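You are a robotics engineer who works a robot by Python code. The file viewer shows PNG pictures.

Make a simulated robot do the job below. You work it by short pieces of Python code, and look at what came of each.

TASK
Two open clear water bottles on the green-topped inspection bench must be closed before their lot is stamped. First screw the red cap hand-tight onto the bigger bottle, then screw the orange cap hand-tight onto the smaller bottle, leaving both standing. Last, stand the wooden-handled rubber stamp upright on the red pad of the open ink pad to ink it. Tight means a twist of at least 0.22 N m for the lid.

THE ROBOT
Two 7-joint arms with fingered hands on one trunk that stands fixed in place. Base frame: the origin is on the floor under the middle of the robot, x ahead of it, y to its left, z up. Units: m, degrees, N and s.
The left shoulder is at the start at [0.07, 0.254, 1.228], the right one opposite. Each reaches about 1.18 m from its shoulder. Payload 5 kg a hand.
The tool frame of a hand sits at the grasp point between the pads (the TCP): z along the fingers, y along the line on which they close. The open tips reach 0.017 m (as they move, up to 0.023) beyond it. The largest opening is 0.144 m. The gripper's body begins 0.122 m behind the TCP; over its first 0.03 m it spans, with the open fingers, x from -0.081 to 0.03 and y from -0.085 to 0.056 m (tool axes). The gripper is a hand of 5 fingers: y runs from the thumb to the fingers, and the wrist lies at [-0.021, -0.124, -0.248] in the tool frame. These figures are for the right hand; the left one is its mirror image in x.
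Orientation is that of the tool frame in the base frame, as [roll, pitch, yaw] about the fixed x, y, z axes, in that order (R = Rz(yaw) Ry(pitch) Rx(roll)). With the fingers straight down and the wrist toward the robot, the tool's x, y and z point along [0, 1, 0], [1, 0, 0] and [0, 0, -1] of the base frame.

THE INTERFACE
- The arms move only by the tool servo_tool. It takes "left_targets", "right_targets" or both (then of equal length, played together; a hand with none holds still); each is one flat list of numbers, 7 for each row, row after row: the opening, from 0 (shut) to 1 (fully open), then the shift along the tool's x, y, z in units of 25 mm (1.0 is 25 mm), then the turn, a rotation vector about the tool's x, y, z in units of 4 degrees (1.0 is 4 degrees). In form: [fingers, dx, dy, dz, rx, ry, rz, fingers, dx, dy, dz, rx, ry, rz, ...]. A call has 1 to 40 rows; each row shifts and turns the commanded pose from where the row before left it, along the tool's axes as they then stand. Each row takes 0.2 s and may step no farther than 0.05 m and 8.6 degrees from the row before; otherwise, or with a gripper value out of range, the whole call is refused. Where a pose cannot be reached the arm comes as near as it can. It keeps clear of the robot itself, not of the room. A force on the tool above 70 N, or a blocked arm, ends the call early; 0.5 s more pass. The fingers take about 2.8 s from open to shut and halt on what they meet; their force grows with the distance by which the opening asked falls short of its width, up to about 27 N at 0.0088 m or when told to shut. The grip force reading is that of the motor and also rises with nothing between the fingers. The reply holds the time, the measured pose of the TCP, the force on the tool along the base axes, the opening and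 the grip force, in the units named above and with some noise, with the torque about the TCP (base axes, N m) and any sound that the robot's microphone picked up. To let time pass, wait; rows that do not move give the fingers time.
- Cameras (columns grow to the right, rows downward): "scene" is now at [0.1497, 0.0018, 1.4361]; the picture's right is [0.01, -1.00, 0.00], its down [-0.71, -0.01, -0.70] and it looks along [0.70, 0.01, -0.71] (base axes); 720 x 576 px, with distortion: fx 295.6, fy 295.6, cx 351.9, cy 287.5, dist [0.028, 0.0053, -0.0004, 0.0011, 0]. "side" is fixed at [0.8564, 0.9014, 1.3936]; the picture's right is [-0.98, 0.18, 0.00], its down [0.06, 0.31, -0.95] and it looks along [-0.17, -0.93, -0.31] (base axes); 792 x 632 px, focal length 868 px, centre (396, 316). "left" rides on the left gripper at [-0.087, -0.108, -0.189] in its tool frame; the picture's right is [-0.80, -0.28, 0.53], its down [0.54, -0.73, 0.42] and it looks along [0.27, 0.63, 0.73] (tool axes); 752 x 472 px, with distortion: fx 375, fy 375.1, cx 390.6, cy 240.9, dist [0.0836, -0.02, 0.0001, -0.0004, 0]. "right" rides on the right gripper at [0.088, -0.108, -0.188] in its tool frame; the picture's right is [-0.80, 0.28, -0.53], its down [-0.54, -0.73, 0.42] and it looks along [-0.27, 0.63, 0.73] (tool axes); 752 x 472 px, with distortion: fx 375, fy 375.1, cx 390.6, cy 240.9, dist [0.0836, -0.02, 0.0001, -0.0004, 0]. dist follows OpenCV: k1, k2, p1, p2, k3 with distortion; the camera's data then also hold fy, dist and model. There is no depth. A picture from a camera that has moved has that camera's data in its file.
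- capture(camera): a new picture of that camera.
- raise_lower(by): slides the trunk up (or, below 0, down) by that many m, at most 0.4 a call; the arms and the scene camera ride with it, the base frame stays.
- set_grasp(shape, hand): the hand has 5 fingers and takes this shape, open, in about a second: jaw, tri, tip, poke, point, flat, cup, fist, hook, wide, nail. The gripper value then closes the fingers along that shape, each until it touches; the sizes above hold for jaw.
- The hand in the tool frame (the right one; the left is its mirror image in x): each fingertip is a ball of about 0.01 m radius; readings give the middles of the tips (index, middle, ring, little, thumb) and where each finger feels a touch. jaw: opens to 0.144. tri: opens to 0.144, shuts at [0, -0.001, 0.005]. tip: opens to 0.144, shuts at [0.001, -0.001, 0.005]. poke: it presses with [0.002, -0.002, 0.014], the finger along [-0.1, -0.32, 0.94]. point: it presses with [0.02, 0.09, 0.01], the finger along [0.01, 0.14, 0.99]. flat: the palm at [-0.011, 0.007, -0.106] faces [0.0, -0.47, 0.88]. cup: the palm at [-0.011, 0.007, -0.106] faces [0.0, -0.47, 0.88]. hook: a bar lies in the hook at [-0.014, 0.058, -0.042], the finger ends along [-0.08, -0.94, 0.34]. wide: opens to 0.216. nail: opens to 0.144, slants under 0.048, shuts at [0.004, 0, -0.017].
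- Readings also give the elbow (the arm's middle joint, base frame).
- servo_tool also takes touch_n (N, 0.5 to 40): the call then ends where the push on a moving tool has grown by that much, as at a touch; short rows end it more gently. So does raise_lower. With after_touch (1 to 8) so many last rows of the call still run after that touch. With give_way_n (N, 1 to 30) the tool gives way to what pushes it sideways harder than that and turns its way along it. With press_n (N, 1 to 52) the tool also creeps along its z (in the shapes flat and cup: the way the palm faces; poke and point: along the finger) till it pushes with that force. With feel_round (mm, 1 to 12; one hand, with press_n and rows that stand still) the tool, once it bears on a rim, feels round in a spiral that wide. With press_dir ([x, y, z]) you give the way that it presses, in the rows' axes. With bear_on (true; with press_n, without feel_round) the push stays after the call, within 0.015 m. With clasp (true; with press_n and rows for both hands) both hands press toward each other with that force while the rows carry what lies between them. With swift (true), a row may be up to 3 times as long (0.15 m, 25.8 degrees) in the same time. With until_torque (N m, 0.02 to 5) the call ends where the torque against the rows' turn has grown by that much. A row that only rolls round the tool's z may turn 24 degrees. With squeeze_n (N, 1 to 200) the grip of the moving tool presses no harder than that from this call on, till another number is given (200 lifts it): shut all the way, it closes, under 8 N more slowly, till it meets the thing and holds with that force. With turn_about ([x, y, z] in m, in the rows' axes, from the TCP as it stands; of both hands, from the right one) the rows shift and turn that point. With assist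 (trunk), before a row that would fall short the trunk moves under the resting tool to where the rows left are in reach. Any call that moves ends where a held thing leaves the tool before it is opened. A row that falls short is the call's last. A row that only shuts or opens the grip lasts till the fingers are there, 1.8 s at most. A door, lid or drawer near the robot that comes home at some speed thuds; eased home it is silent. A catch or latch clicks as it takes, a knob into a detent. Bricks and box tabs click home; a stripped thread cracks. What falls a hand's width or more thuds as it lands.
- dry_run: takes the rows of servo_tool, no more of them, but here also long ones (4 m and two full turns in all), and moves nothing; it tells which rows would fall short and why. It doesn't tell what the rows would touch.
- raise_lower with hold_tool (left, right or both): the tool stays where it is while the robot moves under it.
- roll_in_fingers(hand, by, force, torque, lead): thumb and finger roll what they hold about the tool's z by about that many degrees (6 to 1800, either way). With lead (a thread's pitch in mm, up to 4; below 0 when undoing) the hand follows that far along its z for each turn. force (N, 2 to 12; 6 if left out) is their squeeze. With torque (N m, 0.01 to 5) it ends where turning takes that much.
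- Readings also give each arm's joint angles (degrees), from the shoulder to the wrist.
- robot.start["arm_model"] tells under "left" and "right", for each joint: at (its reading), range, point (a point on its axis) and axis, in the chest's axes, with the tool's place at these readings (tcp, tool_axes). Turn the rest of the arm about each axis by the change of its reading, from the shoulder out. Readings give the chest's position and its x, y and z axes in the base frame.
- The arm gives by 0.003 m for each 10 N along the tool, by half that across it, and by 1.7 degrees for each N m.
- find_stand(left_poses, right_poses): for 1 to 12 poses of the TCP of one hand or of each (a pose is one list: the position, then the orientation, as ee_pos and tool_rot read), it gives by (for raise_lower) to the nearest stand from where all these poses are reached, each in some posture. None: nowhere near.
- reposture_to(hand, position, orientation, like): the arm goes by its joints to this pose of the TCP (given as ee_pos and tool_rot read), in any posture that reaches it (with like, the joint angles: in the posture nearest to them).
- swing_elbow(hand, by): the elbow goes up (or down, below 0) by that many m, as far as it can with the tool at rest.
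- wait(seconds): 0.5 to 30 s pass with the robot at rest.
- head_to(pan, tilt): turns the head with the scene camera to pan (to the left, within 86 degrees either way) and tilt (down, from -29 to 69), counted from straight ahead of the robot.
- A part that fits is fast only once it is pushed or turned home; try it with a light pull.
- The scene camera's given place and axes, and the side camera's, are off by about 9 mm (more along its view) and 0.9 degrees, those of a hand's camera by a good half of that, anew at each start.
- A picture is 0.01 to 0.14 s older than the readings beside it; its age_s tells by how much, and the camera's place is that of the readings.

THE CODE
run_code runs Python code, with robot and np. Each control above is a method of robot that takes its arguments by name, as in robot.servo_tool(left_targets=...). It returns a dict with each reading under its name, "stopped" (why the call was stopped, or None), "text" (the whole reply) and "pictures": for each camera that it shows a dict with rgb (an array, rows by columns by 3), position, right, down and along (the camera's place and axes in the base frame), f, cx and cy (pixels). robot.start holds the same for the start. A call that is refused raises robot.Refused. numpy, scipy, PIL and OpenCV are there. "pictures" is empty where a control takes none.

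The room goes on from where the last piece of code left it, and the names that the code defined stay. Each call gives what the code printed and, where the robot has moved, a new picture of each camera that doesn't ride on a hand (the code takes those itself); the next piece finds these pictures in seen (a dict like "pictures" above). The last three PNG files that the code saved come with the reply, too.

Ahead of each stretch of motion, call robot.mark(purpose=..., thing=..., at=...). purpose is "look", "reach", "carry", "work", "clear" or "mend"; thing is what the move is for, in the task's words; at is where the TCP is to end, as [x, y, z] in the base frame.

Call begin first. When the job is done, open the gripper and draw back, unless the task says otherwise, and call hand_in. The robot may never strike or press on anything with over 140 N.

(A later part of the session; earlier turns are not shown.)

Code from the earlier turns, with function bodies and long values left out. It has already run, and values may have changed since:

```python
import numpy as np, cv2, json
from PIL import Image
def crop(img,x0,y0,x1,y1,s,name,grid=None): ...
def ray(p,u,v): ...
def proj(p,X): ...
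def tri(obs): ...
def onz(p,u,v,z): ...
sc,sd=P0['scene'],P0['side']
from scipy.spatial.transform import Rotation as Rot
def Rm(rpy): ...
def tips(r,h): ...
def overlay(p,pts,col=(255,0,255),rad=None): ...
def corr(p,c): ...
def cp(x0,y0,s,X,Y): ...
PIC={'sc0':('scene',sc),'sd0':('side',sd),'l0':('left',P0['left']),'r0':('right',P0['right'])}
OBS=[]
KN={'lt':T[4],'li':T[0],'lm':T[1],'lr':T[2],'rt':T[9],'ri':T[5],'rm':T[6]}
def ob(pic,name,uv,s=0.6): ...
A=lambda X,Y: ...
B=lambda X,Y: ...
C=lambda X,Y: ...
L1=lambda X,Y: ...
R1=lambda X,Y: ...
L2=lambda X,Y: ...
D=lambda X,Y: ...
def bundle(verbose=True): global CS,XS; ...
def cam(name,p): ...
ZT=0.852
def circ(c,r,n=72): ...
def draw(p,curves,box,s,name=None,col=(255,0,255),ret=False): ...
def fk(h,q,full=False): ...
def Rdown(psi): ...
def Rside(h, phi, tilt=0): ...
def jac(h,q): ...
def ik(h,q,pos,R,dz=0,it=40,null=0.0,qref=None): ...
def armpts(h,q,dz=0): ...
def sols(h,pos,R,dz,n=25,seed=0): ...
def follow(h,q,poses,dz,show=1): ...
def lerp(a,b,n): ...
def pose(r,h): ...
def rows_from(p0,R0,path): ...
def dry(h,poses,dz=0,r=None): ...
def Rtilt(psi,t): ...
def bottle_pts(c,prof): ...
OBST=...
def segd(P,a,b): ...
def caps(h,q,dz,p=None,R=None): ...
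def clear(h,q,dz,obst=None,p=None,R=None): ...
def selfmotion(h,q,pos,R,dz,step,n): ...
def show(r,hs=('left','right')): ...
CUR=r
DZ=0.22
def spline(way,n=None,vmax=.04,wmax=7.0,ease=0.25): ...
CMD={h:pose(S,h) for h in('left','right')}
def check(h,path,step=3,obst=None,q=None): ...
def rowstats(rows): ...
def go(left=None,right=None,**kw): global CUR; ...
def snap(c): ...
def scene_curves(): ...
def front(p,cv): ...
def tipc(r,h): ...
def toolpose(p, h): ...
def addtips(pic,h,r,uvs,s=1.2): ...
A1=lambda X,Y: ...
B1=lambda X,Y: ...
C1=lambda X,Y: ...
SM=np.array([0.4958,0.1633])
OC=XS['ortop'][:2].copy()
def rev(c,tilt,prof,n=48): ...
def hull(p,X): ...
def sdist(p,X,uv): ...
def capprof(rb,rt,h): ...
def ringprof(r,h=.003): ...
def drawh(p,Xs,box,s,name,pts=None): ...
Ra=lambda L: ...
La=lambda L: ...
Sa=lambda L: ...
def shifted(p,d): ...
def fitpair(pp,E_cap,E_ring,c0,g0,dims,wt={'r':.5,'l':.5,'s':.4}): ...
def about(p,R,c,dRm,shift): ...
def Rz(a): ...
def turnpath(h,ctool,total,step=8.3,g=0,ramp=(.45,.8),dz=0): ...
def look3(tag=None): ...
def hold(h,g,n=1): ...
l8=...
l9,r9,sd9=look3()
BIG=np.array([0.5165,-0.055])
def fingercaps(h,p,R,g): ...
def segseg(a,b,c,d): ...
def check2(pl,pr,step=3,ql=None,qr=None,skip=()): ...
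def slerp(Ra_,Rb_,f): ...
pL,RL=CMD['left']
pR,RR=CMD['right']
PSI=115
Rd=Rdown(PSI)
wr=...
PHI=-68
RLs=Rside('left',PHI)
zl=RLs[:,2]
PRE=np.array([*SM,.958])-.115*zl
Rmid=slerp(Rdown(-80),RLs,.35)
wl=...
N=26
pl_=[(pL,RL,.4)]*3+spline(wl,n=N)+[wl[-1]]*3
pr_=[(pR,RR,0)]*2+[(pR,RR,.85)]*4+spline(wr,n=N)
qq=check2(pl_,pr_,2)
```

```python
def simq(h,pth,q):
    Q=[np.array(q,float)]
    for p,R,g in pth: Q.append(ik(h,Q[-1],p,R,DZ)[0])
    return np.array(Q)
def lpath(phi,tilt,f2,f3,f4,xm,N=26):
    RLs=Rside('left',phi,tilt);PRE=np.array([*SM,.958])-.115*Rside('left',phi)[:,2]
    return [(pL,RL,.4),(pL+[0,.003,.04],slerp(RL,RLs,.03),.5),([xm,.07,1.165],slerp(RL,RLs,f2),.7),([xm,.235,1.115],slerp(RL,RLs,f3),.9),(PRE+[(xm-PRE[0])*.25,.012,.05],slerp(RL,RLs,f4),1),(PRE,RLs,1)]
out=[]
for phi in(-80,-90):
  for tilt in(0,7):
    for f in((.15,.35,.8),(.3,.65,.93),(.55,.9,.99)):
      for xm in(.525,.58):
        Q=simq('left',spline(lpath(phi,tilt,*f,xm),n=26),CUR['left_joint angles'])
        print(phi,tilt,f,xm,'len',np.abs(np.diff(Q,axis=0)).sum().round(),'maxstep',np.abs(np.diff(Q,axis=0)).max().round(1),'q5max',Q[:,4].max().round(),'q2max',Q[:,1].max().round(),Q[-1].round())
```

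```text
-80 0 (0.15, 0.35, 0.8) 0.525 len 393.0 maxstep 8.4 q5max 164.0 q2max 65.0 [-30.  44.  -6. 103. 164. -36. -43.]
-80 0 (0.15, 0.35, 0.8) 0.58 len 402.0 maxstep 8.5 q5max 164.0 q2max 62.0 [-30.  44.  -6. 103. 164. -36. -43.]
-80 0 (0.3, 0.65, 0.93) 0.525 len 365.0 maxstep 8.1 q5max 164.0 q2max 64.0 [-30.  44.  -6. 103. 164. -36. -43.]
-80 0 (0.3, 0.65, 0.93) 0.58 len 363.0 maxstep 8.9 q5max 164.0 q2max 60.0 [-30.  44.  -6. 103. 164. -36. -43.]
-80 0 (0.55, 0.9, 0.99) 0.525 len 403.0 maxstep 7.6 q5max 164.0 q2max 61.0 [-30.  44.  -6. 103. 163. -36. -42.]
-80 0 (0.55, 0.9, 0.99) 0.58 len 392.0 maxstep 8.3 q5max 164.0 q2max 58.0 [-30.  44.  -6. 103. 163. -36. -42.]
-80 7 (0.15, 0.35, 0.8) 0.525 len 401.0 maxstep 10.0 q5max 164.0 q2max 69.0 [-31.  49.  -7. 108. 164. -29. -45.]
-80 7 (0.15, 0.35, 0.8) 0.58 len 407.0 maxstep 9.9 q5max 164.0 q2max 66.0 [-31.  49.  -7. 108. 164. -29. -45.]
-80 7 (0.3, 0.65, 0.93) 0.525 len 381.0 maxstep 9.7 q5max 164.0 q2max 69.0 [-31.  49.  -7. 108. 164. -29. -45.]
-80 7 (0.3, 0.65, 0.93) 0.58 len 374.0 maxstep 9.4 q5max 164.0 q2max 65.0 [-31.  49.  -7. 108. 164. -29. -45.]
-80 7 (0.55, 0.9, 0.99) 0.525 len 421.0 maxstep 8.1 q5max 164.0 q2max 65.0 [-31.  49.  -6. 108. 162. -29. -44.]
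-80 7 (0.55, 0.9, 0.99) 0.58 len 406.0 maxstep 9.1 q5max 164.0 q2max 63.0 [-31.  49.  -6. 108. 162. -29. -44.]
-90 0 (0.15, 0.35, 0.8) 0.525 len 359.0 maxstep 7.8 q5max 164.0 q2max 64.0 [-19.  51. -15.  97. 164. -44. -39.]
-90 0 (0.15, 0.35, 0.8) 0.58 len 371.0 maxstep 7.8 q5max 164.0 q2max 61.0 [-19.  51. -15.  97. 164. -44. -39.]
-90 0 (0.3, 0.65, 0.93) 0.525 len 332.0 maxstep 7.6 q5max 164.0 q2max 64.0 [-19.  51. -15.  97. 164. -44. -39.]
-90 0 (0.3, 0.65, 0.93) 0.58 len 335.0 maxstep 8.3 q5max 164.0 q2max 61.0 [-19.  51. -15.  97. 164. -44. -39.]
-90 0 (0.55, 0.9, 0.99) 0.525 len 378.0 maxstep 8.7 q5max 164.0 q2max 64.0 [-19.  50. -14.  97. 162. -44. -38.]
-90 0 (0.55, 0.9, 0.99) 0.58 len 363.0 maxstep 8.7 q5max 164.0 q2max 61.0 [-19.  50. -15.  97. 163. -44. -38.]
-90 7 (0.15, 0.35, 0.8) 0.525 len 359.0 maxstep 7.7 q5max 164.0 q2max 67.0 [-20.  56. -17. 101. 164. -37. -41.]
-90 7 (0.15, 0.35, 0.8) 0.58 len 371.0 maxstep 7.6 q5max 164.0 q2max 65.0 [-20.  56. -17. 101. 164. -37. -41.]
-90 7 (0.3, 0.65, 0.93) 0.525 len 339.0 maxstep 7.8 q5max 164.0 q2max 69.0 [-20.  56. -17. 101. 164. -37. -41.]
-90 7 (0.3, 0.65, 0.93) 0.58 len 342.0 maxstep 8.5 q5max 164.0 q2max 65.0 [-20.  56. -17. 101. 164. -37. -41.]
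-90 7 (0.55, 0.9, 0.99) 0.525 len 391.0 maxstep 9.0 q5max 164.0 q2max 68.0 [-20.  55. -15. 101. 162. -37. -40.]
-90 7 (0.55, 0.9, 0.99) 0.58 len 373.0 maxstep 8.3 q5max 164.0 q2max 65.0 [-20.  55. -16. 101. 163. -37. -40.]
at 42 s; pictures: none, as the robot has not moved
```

```python
PHI=-80;RLs=Rside('left',PHI);zl=RLs[:,2]
wl=lpath(PHI,0,.3,.65,.93,.535);PRE=wl[-1][0]
N=26
pl_=[(pL,RL,.4)]*3+spline(wl,n=N)+[wl[-1]]*3
pr_=[(pR,RR,0)]*2+[(pR,RR,.85)]*4+spline(wr,n=N)
print(rowstats(rows_from(*CMD['left'],pl_)),rowstats(rows_from(*CMD['right'],pr_)))
qq=check2(pl_,pr_,4)
t=robot.dry_run(left_targets=rows_from(*CMD['left'],pl_),right_targets=rows_from(*CMD['right'],pr_))['text'];print(t)
if t.startswith('every row'):
    robot.mark(purpose='reach',thing='orange cap and smaller bottle',at=[float(OC[0]),float(OC[1]),1.0])
    r=go(pl_,pr_);show(r)
```

```text
(32, np.float64(0.02649452871900207), np.float64(6.687946695195657)) (32, np.float64(0.03500035141251078), np.float64(6.3224300372743185))
 0 | l [ 0.516 -0.052  1.092] g0.40 q[ 61  25 -68 105 100 -85 -63] e0.000 0.011 th/big low 0.222 | r [ 0.518 -0.052  0.975] g0.00 q[-18  12  -4 107 101 -46  -2] e0.000 -0.006 f2/big low 0.042 | LR 0.080 ('th', 'f0')
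 4 | l [ 0.516 -0.05   1.127] g0.48 q[ 62  25 -65 106 103 -85 -60] e0.000 0.029 th/big low 0.254 | r [ 0.518 -0.052  0.975] g0.85 q[-18  12  -4 107 101 -46  -2] e0.000 0.017 palm/big low 0.042 | LR 0.119 ('th', 'f0')
 8 | l [0.529 0.018 1.161] g0.64 q[ 55  36 -56 104 117 -80 -54] e0.000 0.070 f1/big low 0.272 | r [ 0.521 -0.119  0.981] g1.00 q[-17  16   2 106 107 -51  -3] e0.000 0.048 th/big low 0.048 | LR 0.182 ('f2', 'f0')
12 | l [0.535 0.099 1.163] g0.74 q[ 43  48 -47 103 131 -72 -52] e0.000 0.056 th/small low 0.260 | r [ 0.581 -0.175  1.057] g1.00 q[  0  26   1  99 111 -67  -9] e0.000 0.094 th/big low 0.087 | LR 0.197 ('f2', 'f0')
16 | l [0.535 0.189 1.139] g0.84 q[ 26  59 -40 101 148 -64 -53] e0.000 0.052 th/small low 0.230 | r [ 0.634 -0.141  1.093] g1.00 q[ 19  26  -8  91 108 -79 -20] e0.000 0.104 th/big low 0.121 | LR 0.220 ('f2', 'f0')
20 | l [0.532 0.25  1.101] g0.93 q[  7  64 -31 100 164 -55 -54] e0.000 0.088 th/small low 0.184 | r [ 0.681 -0.049  1.118] g1.00 q[ 36  20 -21  83  99 -86 -31] e0.000 0.113 th/big low 0.170 | LR 0.196 ('f1', 'f0')
24 | l [0.501 0.286 1.034] g0.99 q[-21  54  -9 103 164 -45 -46] e0.000 0.103 th/small low 0.097 | r [0.679 0.038 1.109] g1.00 q[ 45  14 -32  81  90 -91 -42] e0.000 0.128 th/big low 0.207 | LR 0.171 ('f0', 'f0')
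28 | l [0.476 0.277 0.958] g1.00 q[-30  44  -6 103 164 -36 -43] e0.000 0.092 f1/small low 0.025 | r [0.659 0.13  1.059] g1.00 q[ 50   6 -46  79  79 -91 -54] e0.000 0.106 f0/small low 0.182 | LR 0.116 ('f0', 'f0')
31 | l [0.476 0.277 0.958] g1.00 q[-30  44  -6 103 164 -36 -43] e0.000 0.092 f1/small low 0.025 | r [0.649 0.159 1.   ] g1.00 q[ 49   4 -52  77  73 -88 -60] e0.000 0.066 fore/big low 0.130 | LR 0.054 ('f0', 'f0')
every row is in reach
left fingertips at the last pose, as now bent (base frame): [[0.499, 0.274, 0.971], [0.502, 0.275, 0.946], [0.458, 0.367, 0.923], [0.455, 0.373, 0.907], [0.457, 0.269, 0.961]]
right fingertips at the last pose, as now bent (base frame): [[0.629, 0.193, 0.993], [0.651, 0.202, 0.994], [0.672, 0.213, 0.999], [0.692, 0.218, 1.018], [0.672, 0.114, 0.995]]
left meas-cmd mm [ 4.07  -2.053  0.1  ] deg [ 0.294 -0.058 -0.6  ]
right meas-cmd mm [ 3.956 -1.675 -0.2  ] deg [-0.455 -0.207 -1.2  ]
t 51.9 stopped None chest [0.0063, 0.0036, 1.4482]
   left_ee_pos [0.4799, 0.2745, 0.9581]
   left_tool_rot [159.1, 89.7, 78.5]
   left_ft_force [-0.2, 0.3, -0.1]
   left_moment [0.01, 0.0, 0.0]
   left_gripper_width 0.1411
   left_finger_force 0.1
   left_shape tri
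   left_fingertips [[-0.0117, 0.0788, 0.0052], [0.0123, 0.0818, 0.0062], [0.0345, -0.0094, -0.0793], [0.0519, -0.0115, -0.0873], [0.0003, -0.0832, 0.0031]]
   left_joint angles [-29.7, 32.1, 4.5, 103.5, 139.2, -42.5, -24.2]
   left_elbow [-0.0954, 0.5041, 1.0896]
   left joints allow a turn about the tool's z of [150.0, -210.0]
   right_ee_pos [0.6534, 0.1576, 0.9998]
   right_tool_rot [-179.5, 0.0, -156.2]
   right_ft_force [-0.1, 0.4, 0.3]
   right_moment [-0.01, -0.02, -0.01]
   right_gripper_width 0.1373
   right_finger_force 0.0
   right_shape jaw
   right_fingertips [[0.0086, 0.0816, 0.0053], [-0.0158, 0.0807, 0.0062], [-0.0383, 0.0823, -0.0004], [-0.061, 0.0755, -0.0241], [-0.0001, -0.0818, 0.003]]
   right_joint angles [50.2, 5.8, -54.2, 78.4, 74.6, -85.7, -58.0]
   right_elbow [0.4396, -0.2719, 1.1628]
   right joints allow a turn about the tool's z of [140.0, -120.0]
at 52 s; pictures: scene, side
```

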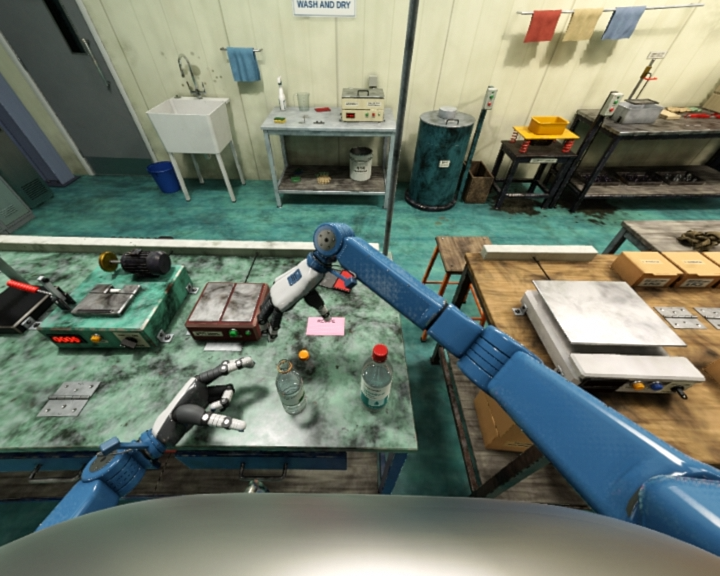

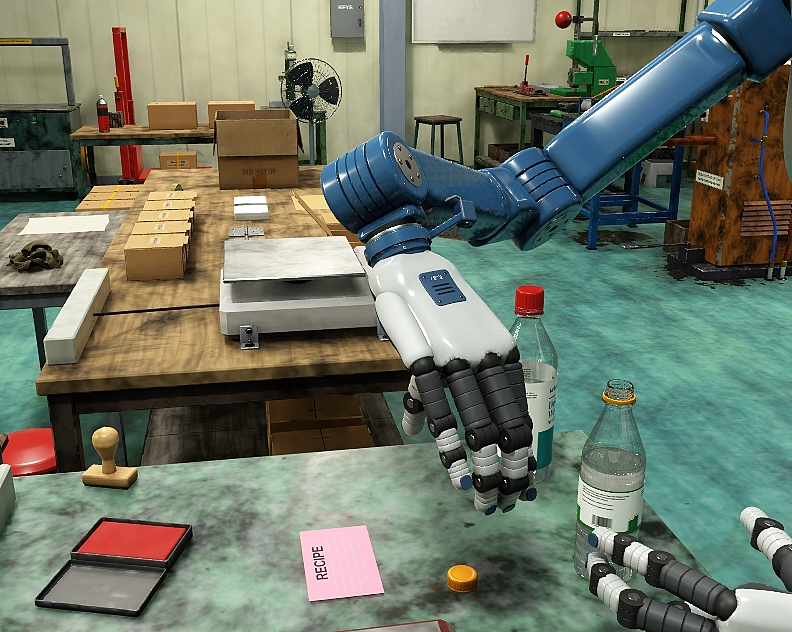

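```python
robot.mark(purpose='reach',thing='orange cap',at=[float(OC[0]),float(OC[1]),.868])
ra=robot.set_grasp(shape='jaw',hand='left')
rb=robot.set_grasp(shape='tri',hand='right')
r=robot.swing_elbow(hand='right',by=.12);CUR=r;show(r)
def avgpose(rs,h): return np.mean([pose(x,h)[0] for x in rs],0),Rot.from_matrix([pose(x,h)[1] for x in rs]).mean().as_matrix()
CMD['left']=avgpose([ra,rb,r],'left');CMD['right']=pose(r,'right')
print([x['right_ee_pos'] for x in(ra,rb,r)],[x['left_ee_pos'] for x in(ra,rb,r)])
l10,r10,sd10=look3();sc10,_=snap('scene')
def scene_curves():
    cv=[circ([*BIG,z],r) for z,r in[(1.0955,.016),(1.0714,.017),(1.0,.0385),(.87,.0385)]]+[circ([*SM,z],r) for z,r in[(1.0625,.0135),(1.0495,.016),(.975,.032),(.865,.032)]]
    return cv+[circ([*OC,z],.0157) for z in(ZT,.8635)]
p=cam('left',l10);draw(p,front(p,scene_curves()+tipc(CUR,'left')+tipc(CUR,'right')),(0,0,752,472),2,'a.png')
p=cam('right',r10);draw(p,front(p,scene_curves()+tipc(CUR,'right')+tipc(CUR,'left')),(0,0,752,472),2,'b.png')
im=np.hstack([cv2.resize(p['rgb'][270:350,490:570],None,fx=9,fy=9,interpolation=cv2.INTER_CUBIC) for p in(sd,sd10)]);Image.fromarray(im).save('c.png')
```

```text
t 55.1 stopped None chest [0.007, 0.0034, 1.445]
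   left_ee_pos [0.4802, 0.2746, 0.9583]
   left_tool_rot [152.4, 89.7, 71.8]
   left_ft_force [-1.4, 0.2, -0.8]
   left_moment [0.01, -0.02, -0.02]
   left_gripper_width 0.1419
   left_finger_force 0.1
   left_shape jaw
   left_fingertips [[-0.0077, 0.0814, 0.0053], [0.0147, 0.0823, 0.0059], [0.0394, 0.0825, 0.0], [0.0607, 0.0782, -0.026], [0.0003, -0.0832, 0.0031]]
   left_joint angles [-29.8, 32.2, 4.5, 103.8, 139.2, -42.4, -24.1]
   left_elbow [-0.0964, 0.509, 1.0861]
   right_ee_pos [0.6541, 0.1567, 0.9992]
   right_tool_rot [-179.4, 0.1, -155.9]
   right_ft_force [0.1, 0.1, 0.6]
   right_moment [0.0, -0.01, -0.06]
   right_gripper_width 0.1428
   right_finger_force 0.0
   right_shape tri
   right_fingertips [[0.0126, 0.0801, 0.0047], [-0.0131, 0.0819, 0.0052], [-0.0361, -0.0098, -0.0771], [-0.0516, -0.0121, -0.0875], [0.0004, -0.0834, 0.003]]
   right_joint angles [68.3, 12.8, -82.5, 78.5, 98.2, -65.3, -56.6]
   right_elbow [0.5043, -0.3232, 1.2789]
[[0.6536, 0.1574, 0.9997], [0.6536, 0.1574, 0.9999], [0.6541, 0.1567, 0.9992]] [[0.4802, 0.2746, 0.9581], [0.48, 0.2746, 0.9581], [0.4802, 0.2746, 0.9583]]
at 55 s; pictures: scene, side, a.png, b.png, c.png
```

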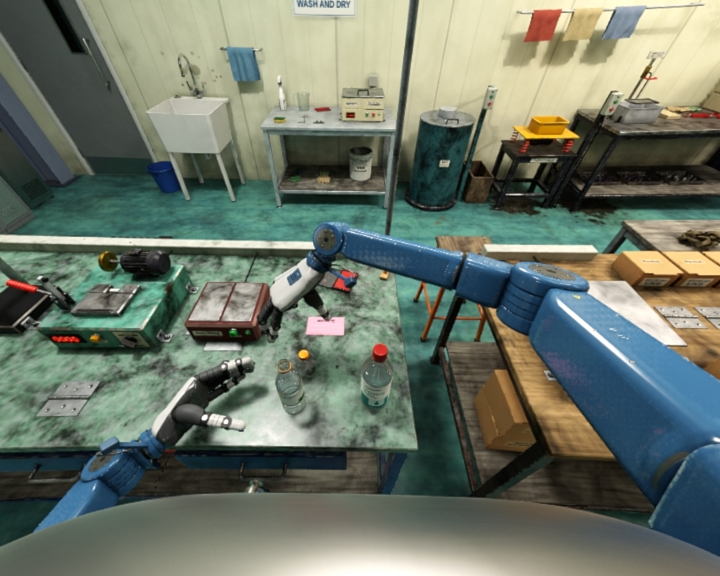

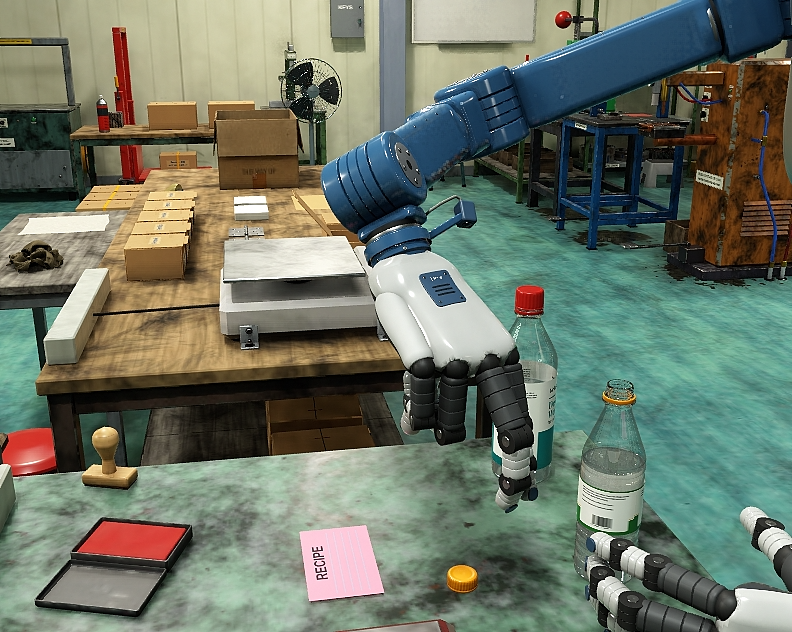

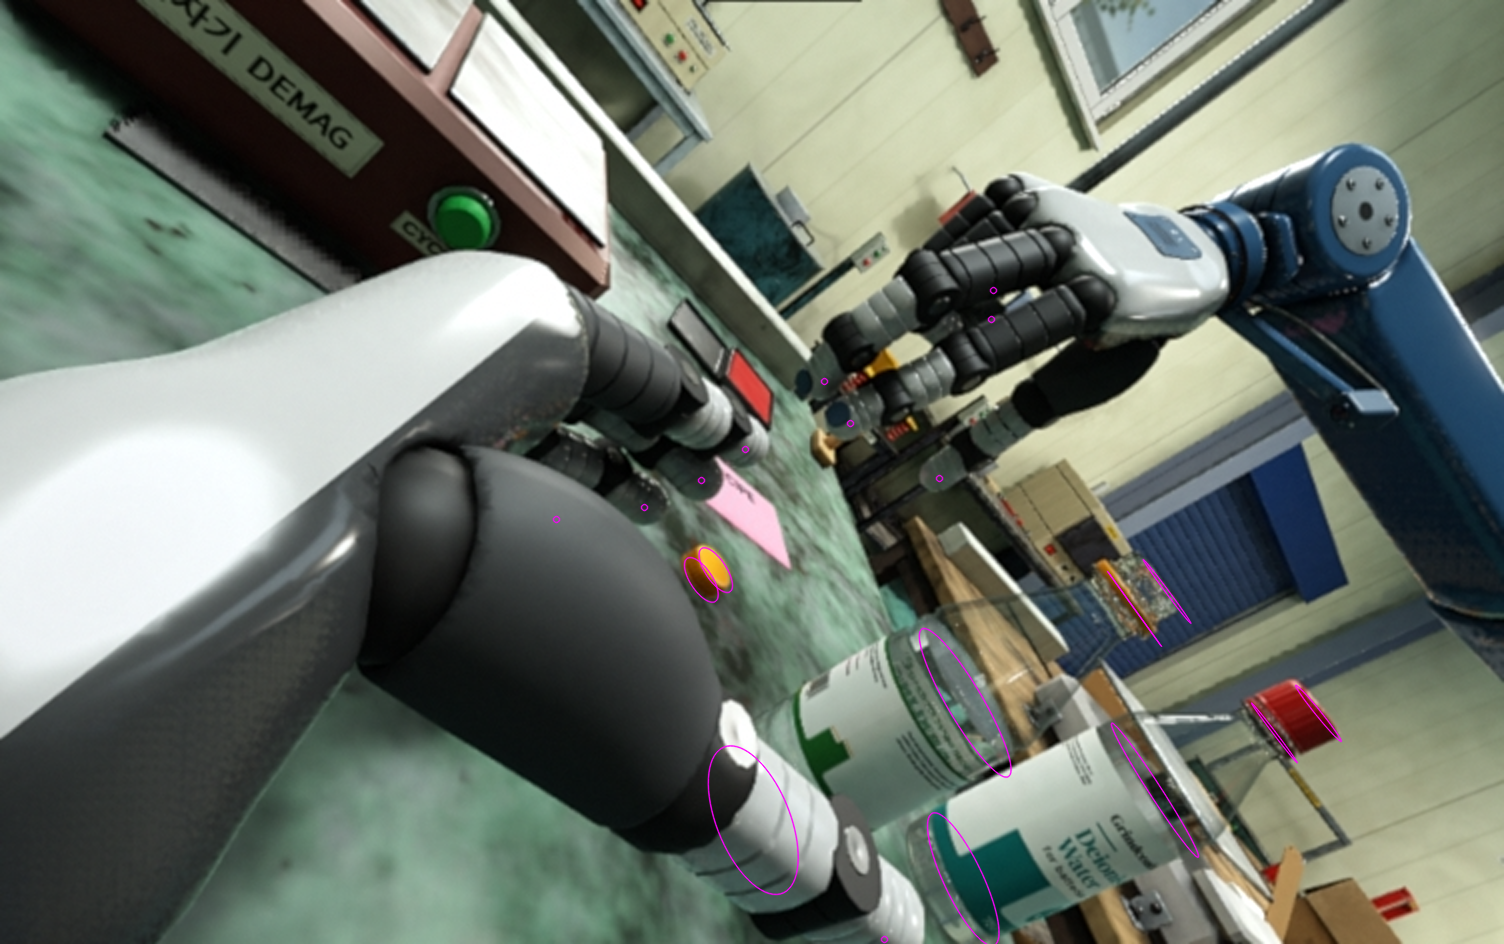

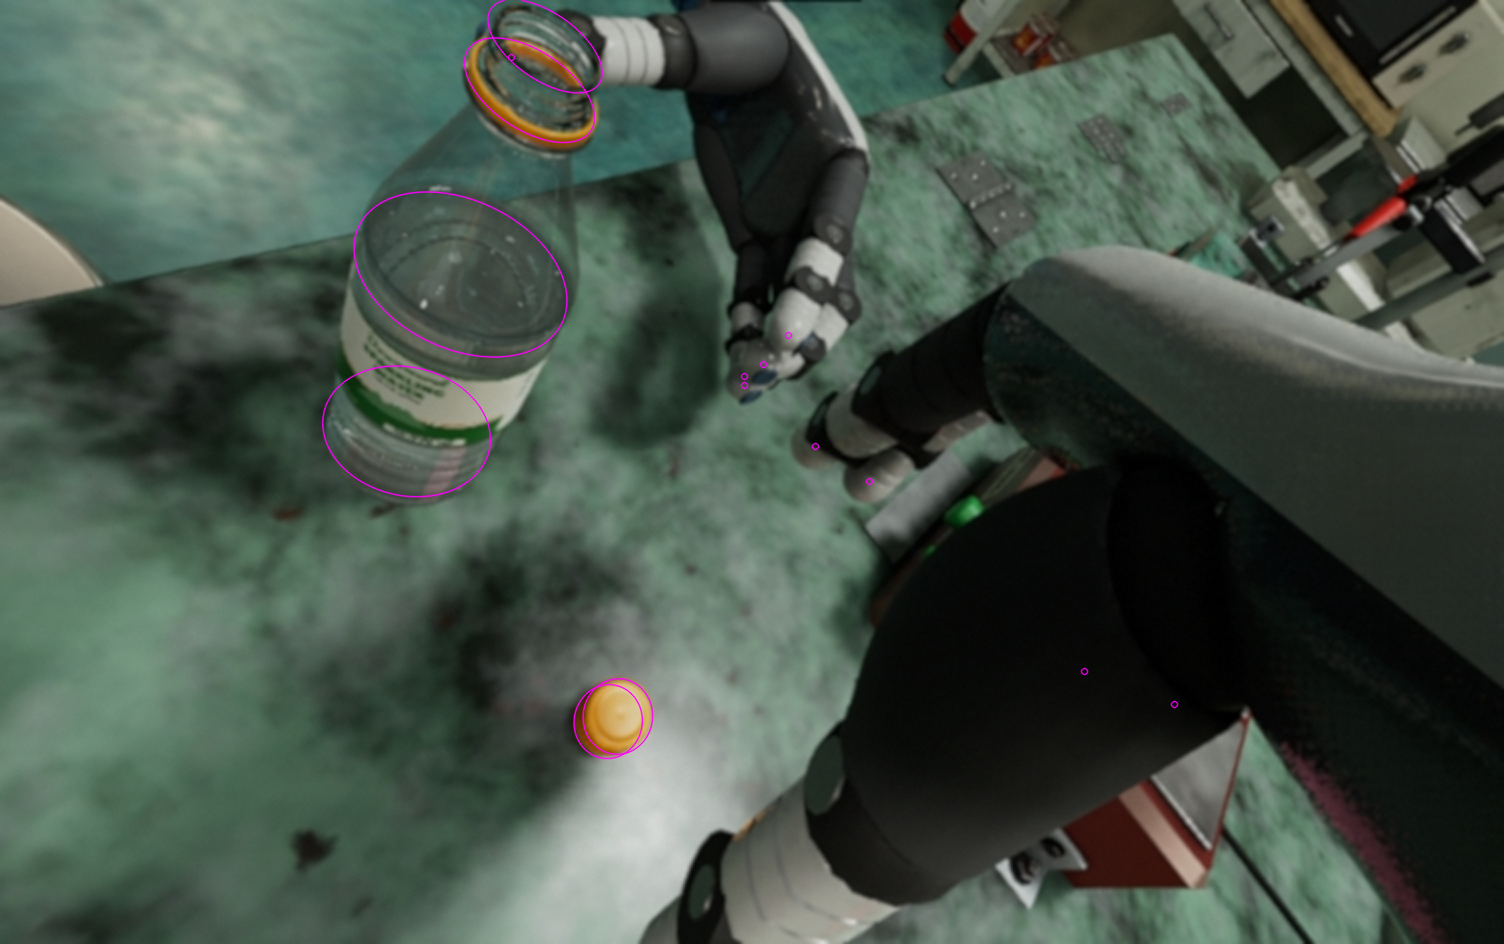

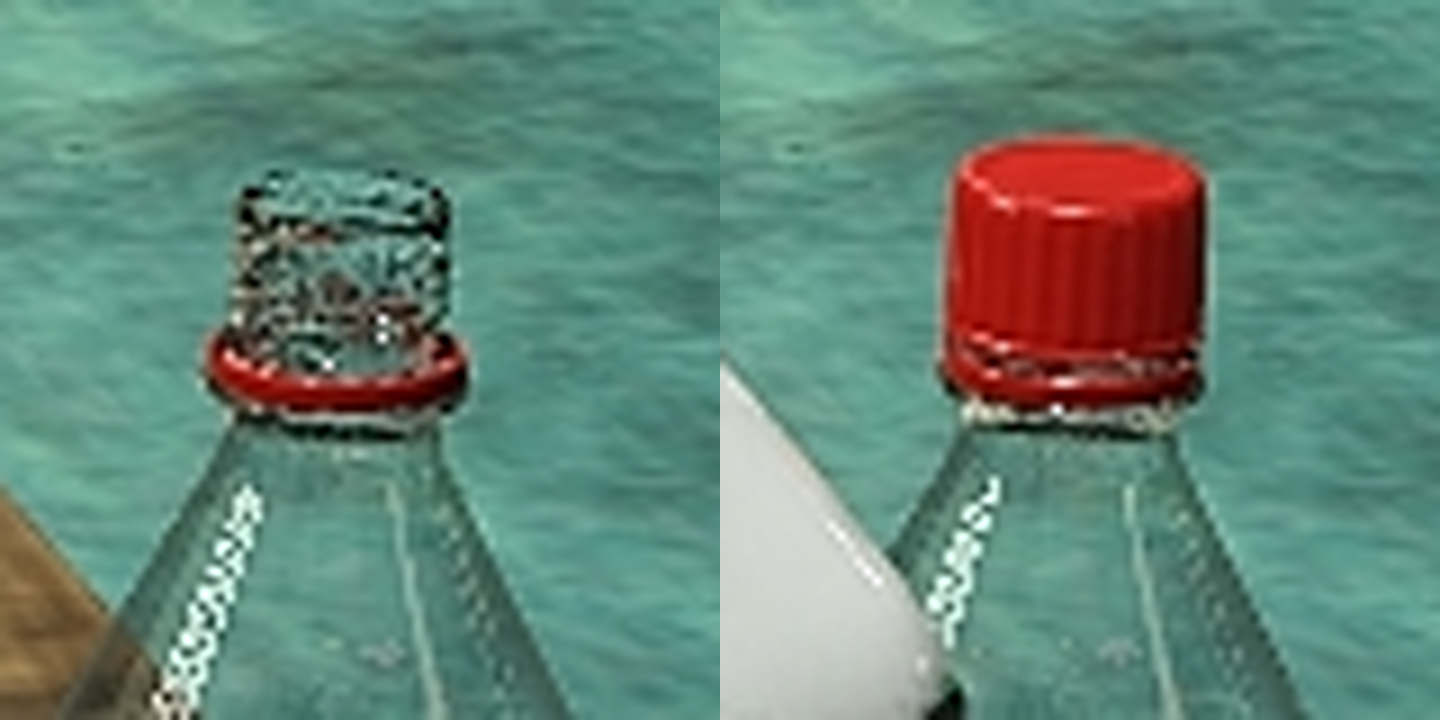

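```python
crop(l10['rgb'],320,190,490,320,7,'a.png',10)
crop(l10['rgb'],530,260,690,400,7,'b.png',10)
im1=cv2.resize(r10['rgb'][0:100,220:320],None,fx=7,fy=7,interpolation=cv2.INTER_CUBIC);im2=cv2.resize(r10['rgb'][310:410,260:360],None,fx=7,fy=7,interpolation=cv2.INTER_CUBIC)
Image.fromarray(np.hstack([im1,im2])).save('c.png')
```

```text
at 55 s; pictures: a.png, b.png, c.png
```

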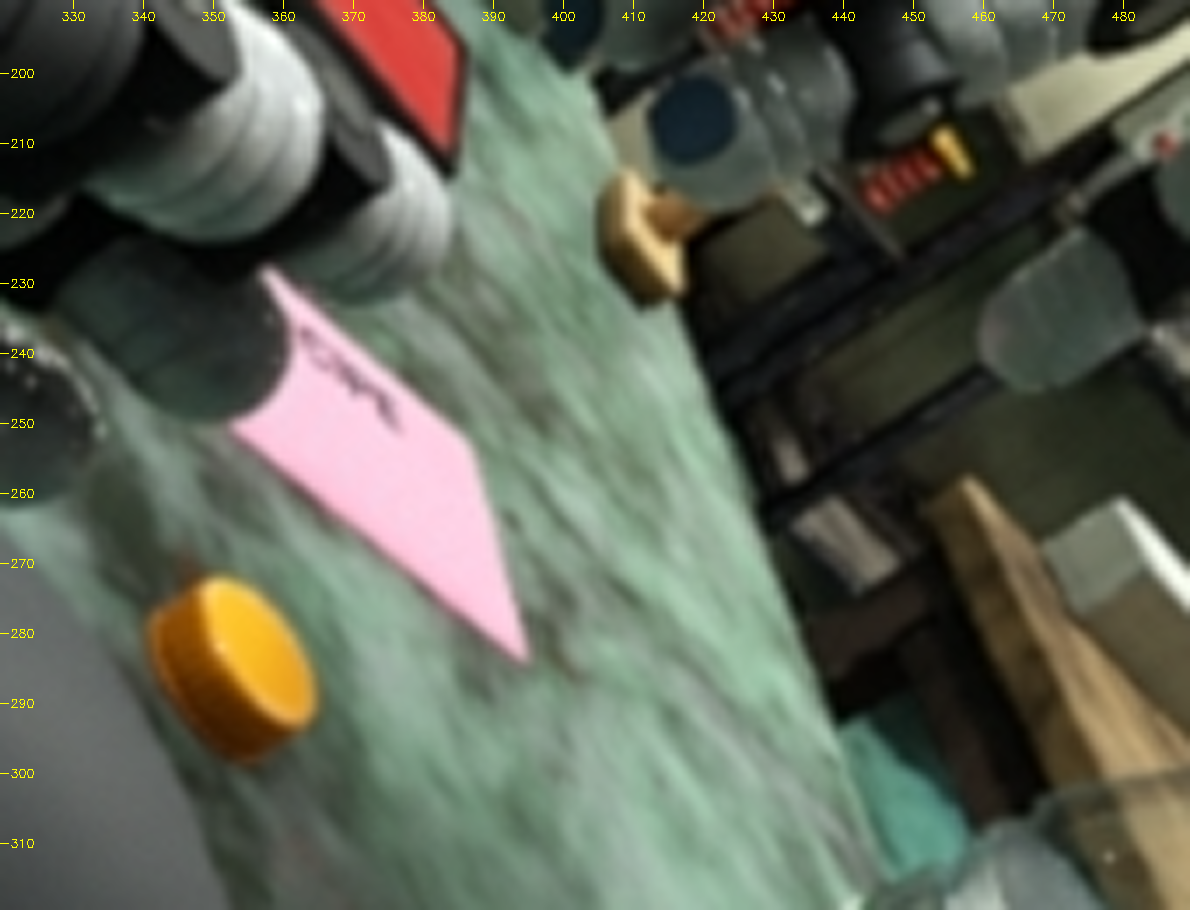

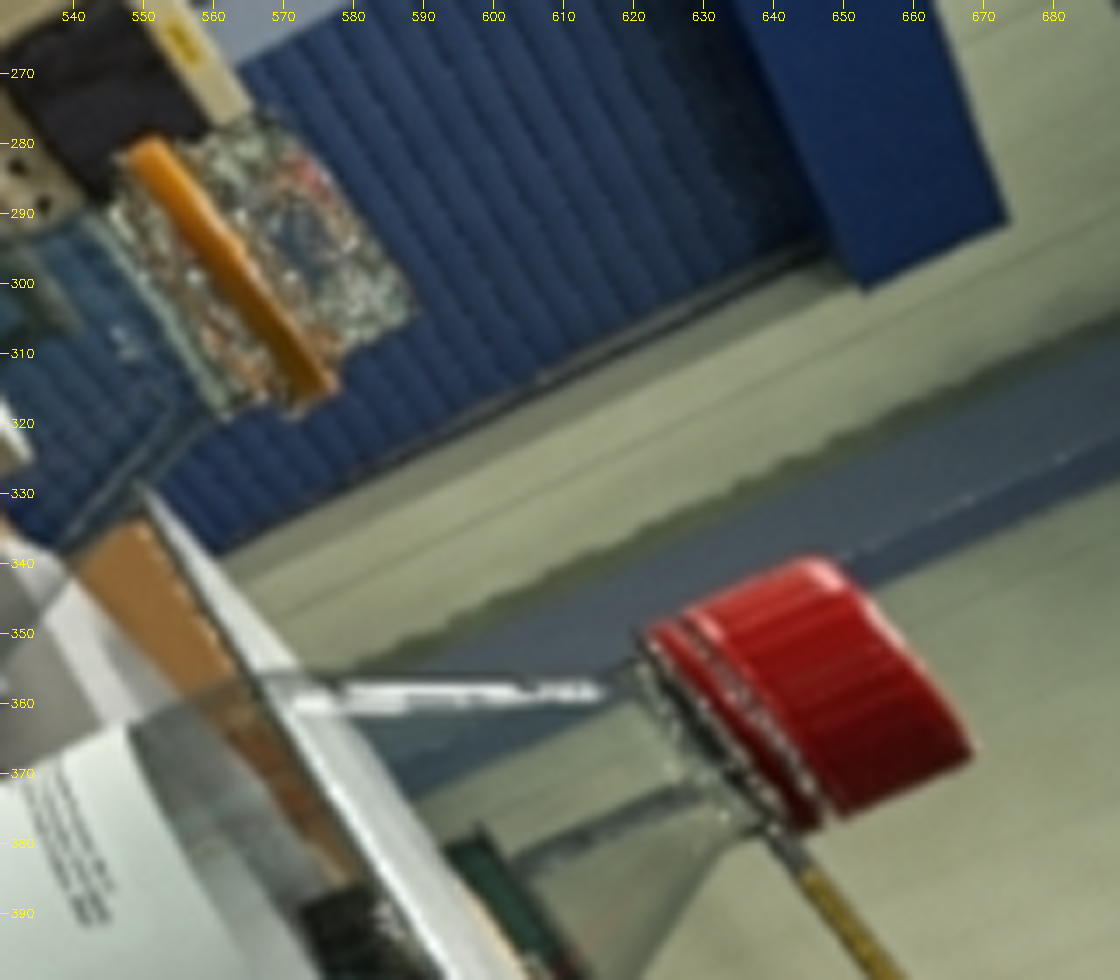

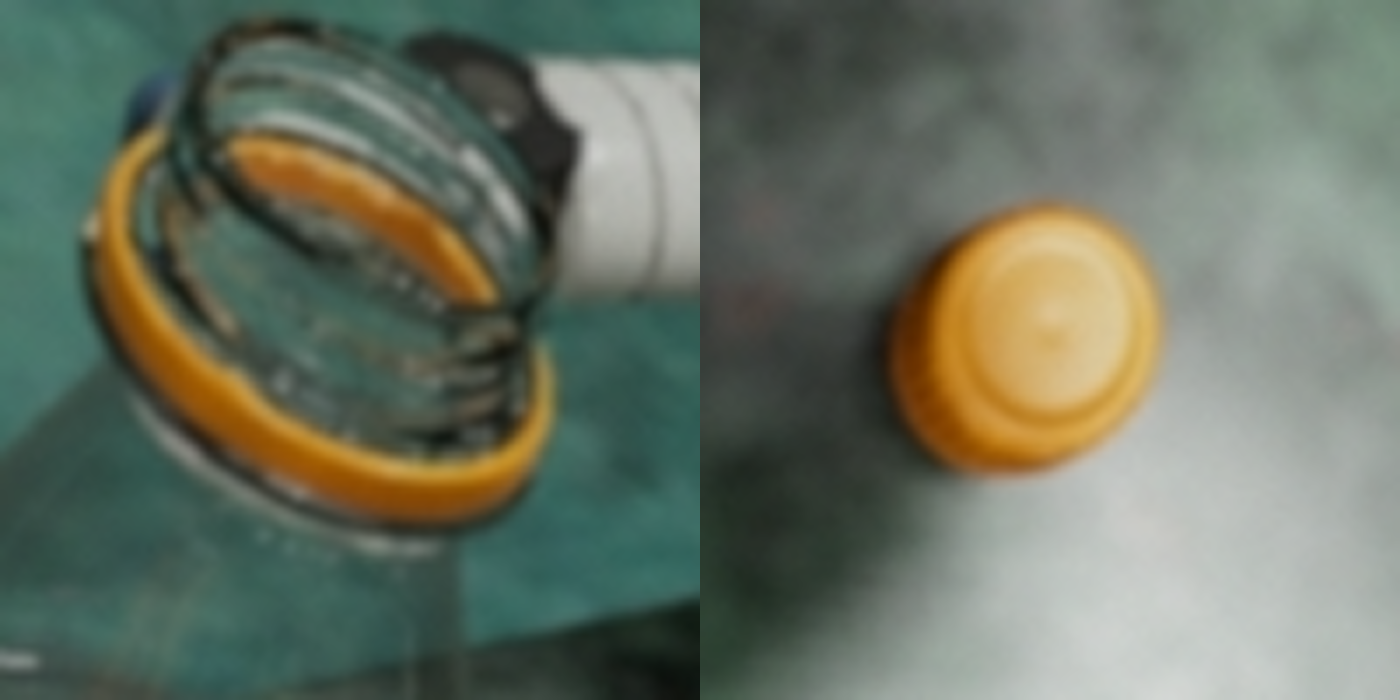

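```python
PIC['l10']=('left',l10);PIC['r10']=('right',r10)
A2=lambda X,Y:cp(320,190,7,X,Y);B2=lambda X,Y:cp(530,260,7,X,Y)
ob('l10','ortop',A2(256,652),.8);ob('l10','card2',A2(470,445),.8);ob('l10','card3',A2(529,666),.8);ob('l10','card4',A2(229,430),.8);ob('l10','pc',A2(447,157),1)
ob('l10','smring',B2(232,272),.8);ob('l10','smmouth',B2(343,212),1.2)
addtips('l10','left',CUR,{0:A2(368,218),1:A2(203,335)})
KN['rth10']=tips(CUR,'right')[4];ob('l10','rth10',A2(1045,325),1.5)
ob('r10','ortop',cp(260,310,7,1050-700,322),.8);ob('r10','smring',cp(220,0,7,325,322),1);ob('r10','smmouth',cp(220,0,7,367,168),1.2);ob('r10','spot',(155.5,424),1.2)
addtips('r10','right',CUR,{0:(407.7,222.3),1:(434.5,239)})
np.set_printoptions(precision=4);bundle();np.set_printoptions(precision=3)
OC=XS['ortop'][:2].copy();SM=XS['smring'][:2].copy()
dn=spline([(*CMD['right'],.8),([*OC,.93],Rdown(115),.4),([*OC,.868],Rdown(115),.34)],vmax=.025)
q1=check('right',dn,3)
for psi in(150,175):
    w=[([*OC,.868],Rdown(115),0),([OC[0]+.002,OC[1],.97],Rdown(118),0),([.60,.16,1.08],Rdown((118+psi)/2),0),([.53,SM[1],1.102],Rdown(psi-4),0),([*SM,1.092],Rdown(psi),0)]
    q2=check('right',spline(w),4,q=q1)
    q3=check('right',[(np.array([*SM,1.068]),Rdown(a),0) for a in np.arange(psi,psi-221,-5)],8,q=q2)
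```

```text
scene [ -3.9372  -1.3346 -11.3614] [ 0.4275  0.2268 -0.3376]
side [ 1.4591 -1.3496  3.0776] [-0.0773 -0.1886 -0.1146]
left [ 4.7989  3.6768 -9.608 ] [ 0.2129 -0.7124  0.0934]
right [-0.0888  1.7799  1.0835] [ 0.234  -0.5555  0.2314]
bar1 [ 1.1428 -0.0994  0.8959] [0.003  0.0013 0.003 ]
bigmouth [ 0.5182 -0.0543  1.0924] [0.0007 0.0012 0.0007]
bigring [ 0.5181 -0.0545  1.0702] [0.0006 0.0012 0.0005]
card1 [0.8074 0.1637 0.8522] [0.0006 0.0008 0.0008]
card2 [0.8078 0.0358 0.852 ] [0.0007 0.0009 0.0008]
card3 [0.7315 0.0364 0.8521] [0.0007 0.001  0.0007]
card4 [0.7304 0.1628 0.8519] [0.0006 0.0008 0.0008]
knob [ 1.0325 -0.1212  0.9112] [0.0012 0.001  0.0013]
lid1 [1.0733 0.1211 0.8572] [0.001  0.0008 0.0012]
lid2 [0.9726 0.1552 0.8562] [0.0008 0.0007 0.001 ]
ortop [0.6495 0.1612 0.8631] [0.0005 0.0006 0.0008]
pa [1.0458 0.0512 0.8636] [0.0011 0.0007 0.0014]
pb [ 1.0256 -0.0079  0.8637] [0.001  0.0008 0.0012]
pc [0.9316 0.0239 0.863 ] [0.0007 0.0007 0.001 ]
pd [0.9513 0.0829 0.8634] [0.0009 0.0007 0.0013]
redtop [0.6499 0.05   0.8716] [0.0005 0.0007 0.0009]
smmouth [0.4965 0.1642 1.0621] [0.0006 0.0007 0.0005]
smring [0.4968 0.1651 1.0491] [0.0005 0.0007 0.0005]
spot [0.6143 0.0541 0.8517] [0.0005 0.0006 0.0008]
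tc [ 0.3891 -0.1604  0.8473] [0.0014 0.0022 0.002 ]
big ('l10', 'card4') [-9.0221 -6.6633]
big ('l10', 'smring') [0.1694 2.122 ]
big ('l10', 'smmouth') [0.9615 2.8622]
0 [0.653 0.157 0.993] 0.75 [ 68  12 -83  77  99 -66 -58] 0.0 elb [ 0.502 -0.317  1.275] 0.108 ('palm', 'small')
3 [0.65  0.161 0.934] 0.41 [ 64  10 -84  72  98 -63 -63] 0.0 elb [ 0.491 -0.304  1.245] 0.09 ('cam', 'big')
6 [0.65  0.161 0.875] 0.34 [ 61   9 -85  67  97 -61 -68] 0.0 elb [ 0.479 -0.289  1.219] 0.06 ('fore', 'big')
7 [0.65  0.161 0.868] 0.34 [ 60   8 -85  66  97 -61 -69] 0.0 elb [ 0.477 -0.286  1.216] 0.056 ('fore', 'big')
right worst (np.float64(0.056), 'fore', 'big')
0 [0.65  0.161 0.879] 0.0 [ 61   9 -85  67  98 -62 -68] 0.0 elb [ 0.48  -0.289  1.221] 0.063 ('fore', 'big')
4 [0.641 0.161 1.018] 0.0 [ 69  11 -82  76 102 -71 -64] 0.0 elb [ 0.507 -0.306  1.285] 0.103 ('palm', 'small')
8 [0.53  0.165 1.102] 0.0 [ 73  10 -81  90 108 -82 -69] 0.0 elb [ 0.518 -0.3    1.317] 0.1 ('palm', 'small')
10 [0.497 0.165 1.092] 0.0 [ 72  10 -82  93 107 -82 -70] 0.0 elb [ 0.516 -0.299  1.309] 0.088 ('palm', 'small')
right worst (np.float64(0.063), 'fore', 'big')
0 [0.497 0.165 1.068] 0 [ 71  10 -83  92 106 -81 -71] 0.0 elb [ 0.512 -0.299  1.297] 0.064 ('palm', 'small')
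8 [0.497 0.165 1.068] 0 [ 70  19 -84 107  88 -61 -27] 0.0 elb [ 0.498 -0.373  1.295] 0.064 ('palm', 'small')
16 [0.497 0.165 1.068] 0 [ 67  21 -85 119  53 -64  29] 0.0 elb [ 0.485 -0.39   1.275] 0.064 ('palm', 'small')
24 [0.497 0.165 1.068] 0 [ 61  14 -84 123  30 -92  70] 0.0 elb [ 0.478 -0.333  1.228] 0.064 ('palm', 'small')
32 [0.497 0.165 1.068] 0 [  69    3  -92  117   36 -115  113] 0.0 elb [ 0.507 -0.244  1.277] 0.064 ('palm', 'small')
40 [0.497 0.165 1.068] 0 [  85   -7 -102  103   70 -115  160] 0.0 elb [ 0.527 -0.16   1.397] 0.064 ('palm', 'small')
44 [0.497 0.165 1.068] 0 [  86  -10 -103   94   82 -115  172] 0.018 elb [ 0.524 -0.141  1.406] 0.064 ('palm', 'small')
right worst (np.float64(0.064), 'palm', 'small')
0 [0.65  0.161 0.879] 0.0 [ 61   9 -85  67  97 -62 -68] 0.0 elb [ 0.48  -0.289  1.221] 0.063 ('fore', 'big')
4 [0.643 0.161 1.014] 0.0 [ 69  10 -82  75 103 -72 -67] 0.0 elb [ 0.508 -0.3    1.284] 0.102 ('palm', 'small')
8 [0.591 0.16  1.086] 0.0 [ 74   6 -81  77 109 -88 -82] 0.0 elb [ 0.522 -0.271  1.321] 0.101 ('palm', 'small')
12 [0.507 0.165 1.096] 0.0 [ 74   3 -83  85 111 -96 -91] 0.0 elb [ 0.522 -0.245  1.322] 0.091 ('palm', 'small')
13 [0.497 0.165 1.092] 0.0 [ 74   3 -83  86 110 -96 -91] 0.0 elb [ 0.521 -0.245  1.319] 0.088 ('palm', 'small')
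right worst (np.float64(0.063), 'fore', 'big')
0 [0.497 0.165 1.068] 0 [ 72   3 -85  85 109 -95 -92] 0.0 elb [ 0.518 -0.245  1.307] 0.064 ('palm', 'small')
8 [0.497 0.165 1.068] 0 [ 70  14 -83  98 101 -73 -56] 0.0 elb [ 0.506 -0.33   1.292] 0.064 ('palm', 'small')
16 [0.497 0.165 1.068] 0 [ 70  21 -85 112  75 -58  -6] 0.0 elb [ 0.492 -0.388  1.292] 0.064 ('palm', 'small')
24 [0.497 0.165 1.068] 0 [ 64  19 -84 122  42 -73  46] 0.0 elb [ 0.48  -0.376  1.254] 0.064 ('palm', 'small')
32 [0.497 0.165 1.068] 0 [  59   10  -83  122   26 -104   81] 0.0 elb [ 0.473 -0.298  1.21 ] 0.064 ('palm', 'small')
40 [0.497 0.165 1.068] 0 [  78   -1  -98  112   51 -115  135] 0.0 elb [ 0.526 -0.207  1.346] 0.064 ('palm', 'small')
44 [0.497 0.165 1.068] 0 [  84   -6 -102  105   67 -115  156] 0.0 elb [ 0.528 -0.167  1.391] 0.064 ('palm', 'small')
right worst (np.float64(0.064), 'palm', 'small')
at 55 s; pictures: none, as the robot has not moved
```

```python
OBS[:]=[o for o in OBS if o[:2]!=('l10','card4')];bundle(False)
OC=XS['ortop'][:2].copy();SM=XS['smring'][:2].copy();print(OC*1000,SM*1000,CS['left'][:3]*1000)
Rd=Rdown(115);G=np.array([*OC,0])-Rd@np.array([-.001,.0005,0])
dn=spline([(*CMD['right'],.6),(G+[0,0,.93],Rd,.33),(G+[0,0,.877],Rd,.31)],n=10)
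dn=[(p,R,.31) for p,R,g in dn]
robot.mark(purpose='reach',thing='orange cap',at=[float(G[0]),float(G[1]),.868])
r=go(right=dn);show(r,['right'])
if not r['stopped'] and abs(r['right_ft_force'][2])<3:
    r=go(right=[(G+[0,0,z],Rd,.31) for z in np.arange(.875,.8645,-.0015)],touch_n=2);show(r,['right'])
l11,r11,sd11=look3()
p=cam('right',r11);draw(p,front(p,scene_curves()+tipc(CUR,'right')),(270,230,470,410),5,'a.png')
p=cam('left',l11);draw(p,front(p,scene_curves()+tipc(CUR,'right')),(310,230,420,330),9,'b.png')
crop(sd11['rgb'],410,520,520,620,8,'c.png',10)
```

```text
[649.53  161.243] [496.846 165.24 ] [ 4.798  4.119 -8.449]
right meas-cmd mm [-1.535  0.233 -0.5  ] deg [ 0.139  0.175 -0.   ]
t 57.5 stopped None chest [0.0063, 0.003, 1.4483]
   right_ee_pos [0.6473, 0.1606, 0.8765]
   right_tool_rot [179.8, -0.1, -155.0]
   right_ft_force [0.3, 0.1, 0.6]
   right_moment [0.0, -0.01, 0.02]
   right_gripper_width 0.0455
   right_finger_force 0.0
   right_shape tri
   right_fingertips [[0.0116, 0.0309, 0.0051], [-0.0134, 0.0311, 0.0048], [-0.0364, -0.0096, -0.0793], [-0.0518, -0.0123, -0.0884], [0.0005, -0.0334, 0.0043]]
   right_joint angles [60.4, 9.4, -84.5, 68.5, 96.6, -61.1, -66.8]
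   right_elbow [0.4791, -0.2936, 1.2208]
   right joints allow a turn about the tool's z of [170.0, -110.0]
right meas-cmd mm [0.565 0.933 2.8  ] deg [ 0.048  0.133 -0.   ]
t 59.6 stopped stopped in row 7 (right hand): the force on the tool changed by as much as was asked; the commanded pose now lies on the row's line, as far along as the tool got chest [0.0062, 0.003, 1.4483]
   right_ee_pos [0.6494, 0.1613, 0.8688]
   right_tool_rot [179.9, -0.1, -155.0]
   right_ft_force [0.2, 0.1, 0.5]
   right_moment [0.01, 0.02, -0.03]
   right_gripper_width 0.0464
   right_finger_force 0.0
   right_shape tri
   right_fingertips [[0.0121, 0.032, 0.005], [-0.0119, 0.0332, 0.0048], [-0.0364, -0.0096, -0.0793], [-0.0518, -0.0123, -0.0884], [0.0005, -0.0334, 0.0043]]
   right_touch [None, None, None, None, [0.0053, -0.0382, 0.0177]]
   right_joint angles [59.8, 8.8, -84.4, 67.1, 96.5, -61.0, -67.9]
   right_elbow [0.4751, -0.2918, 1.219]
   right joints allow a turn about the tool's z of [170.0, -110.0]
  * stopped in row 7 (right hand) the force on the tool changed by as much as was asked; the commanded pose now lies on the row's line, as far along as the tool got
at 60 s; pictures: scene, side, a.png, b.png, c.png
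```

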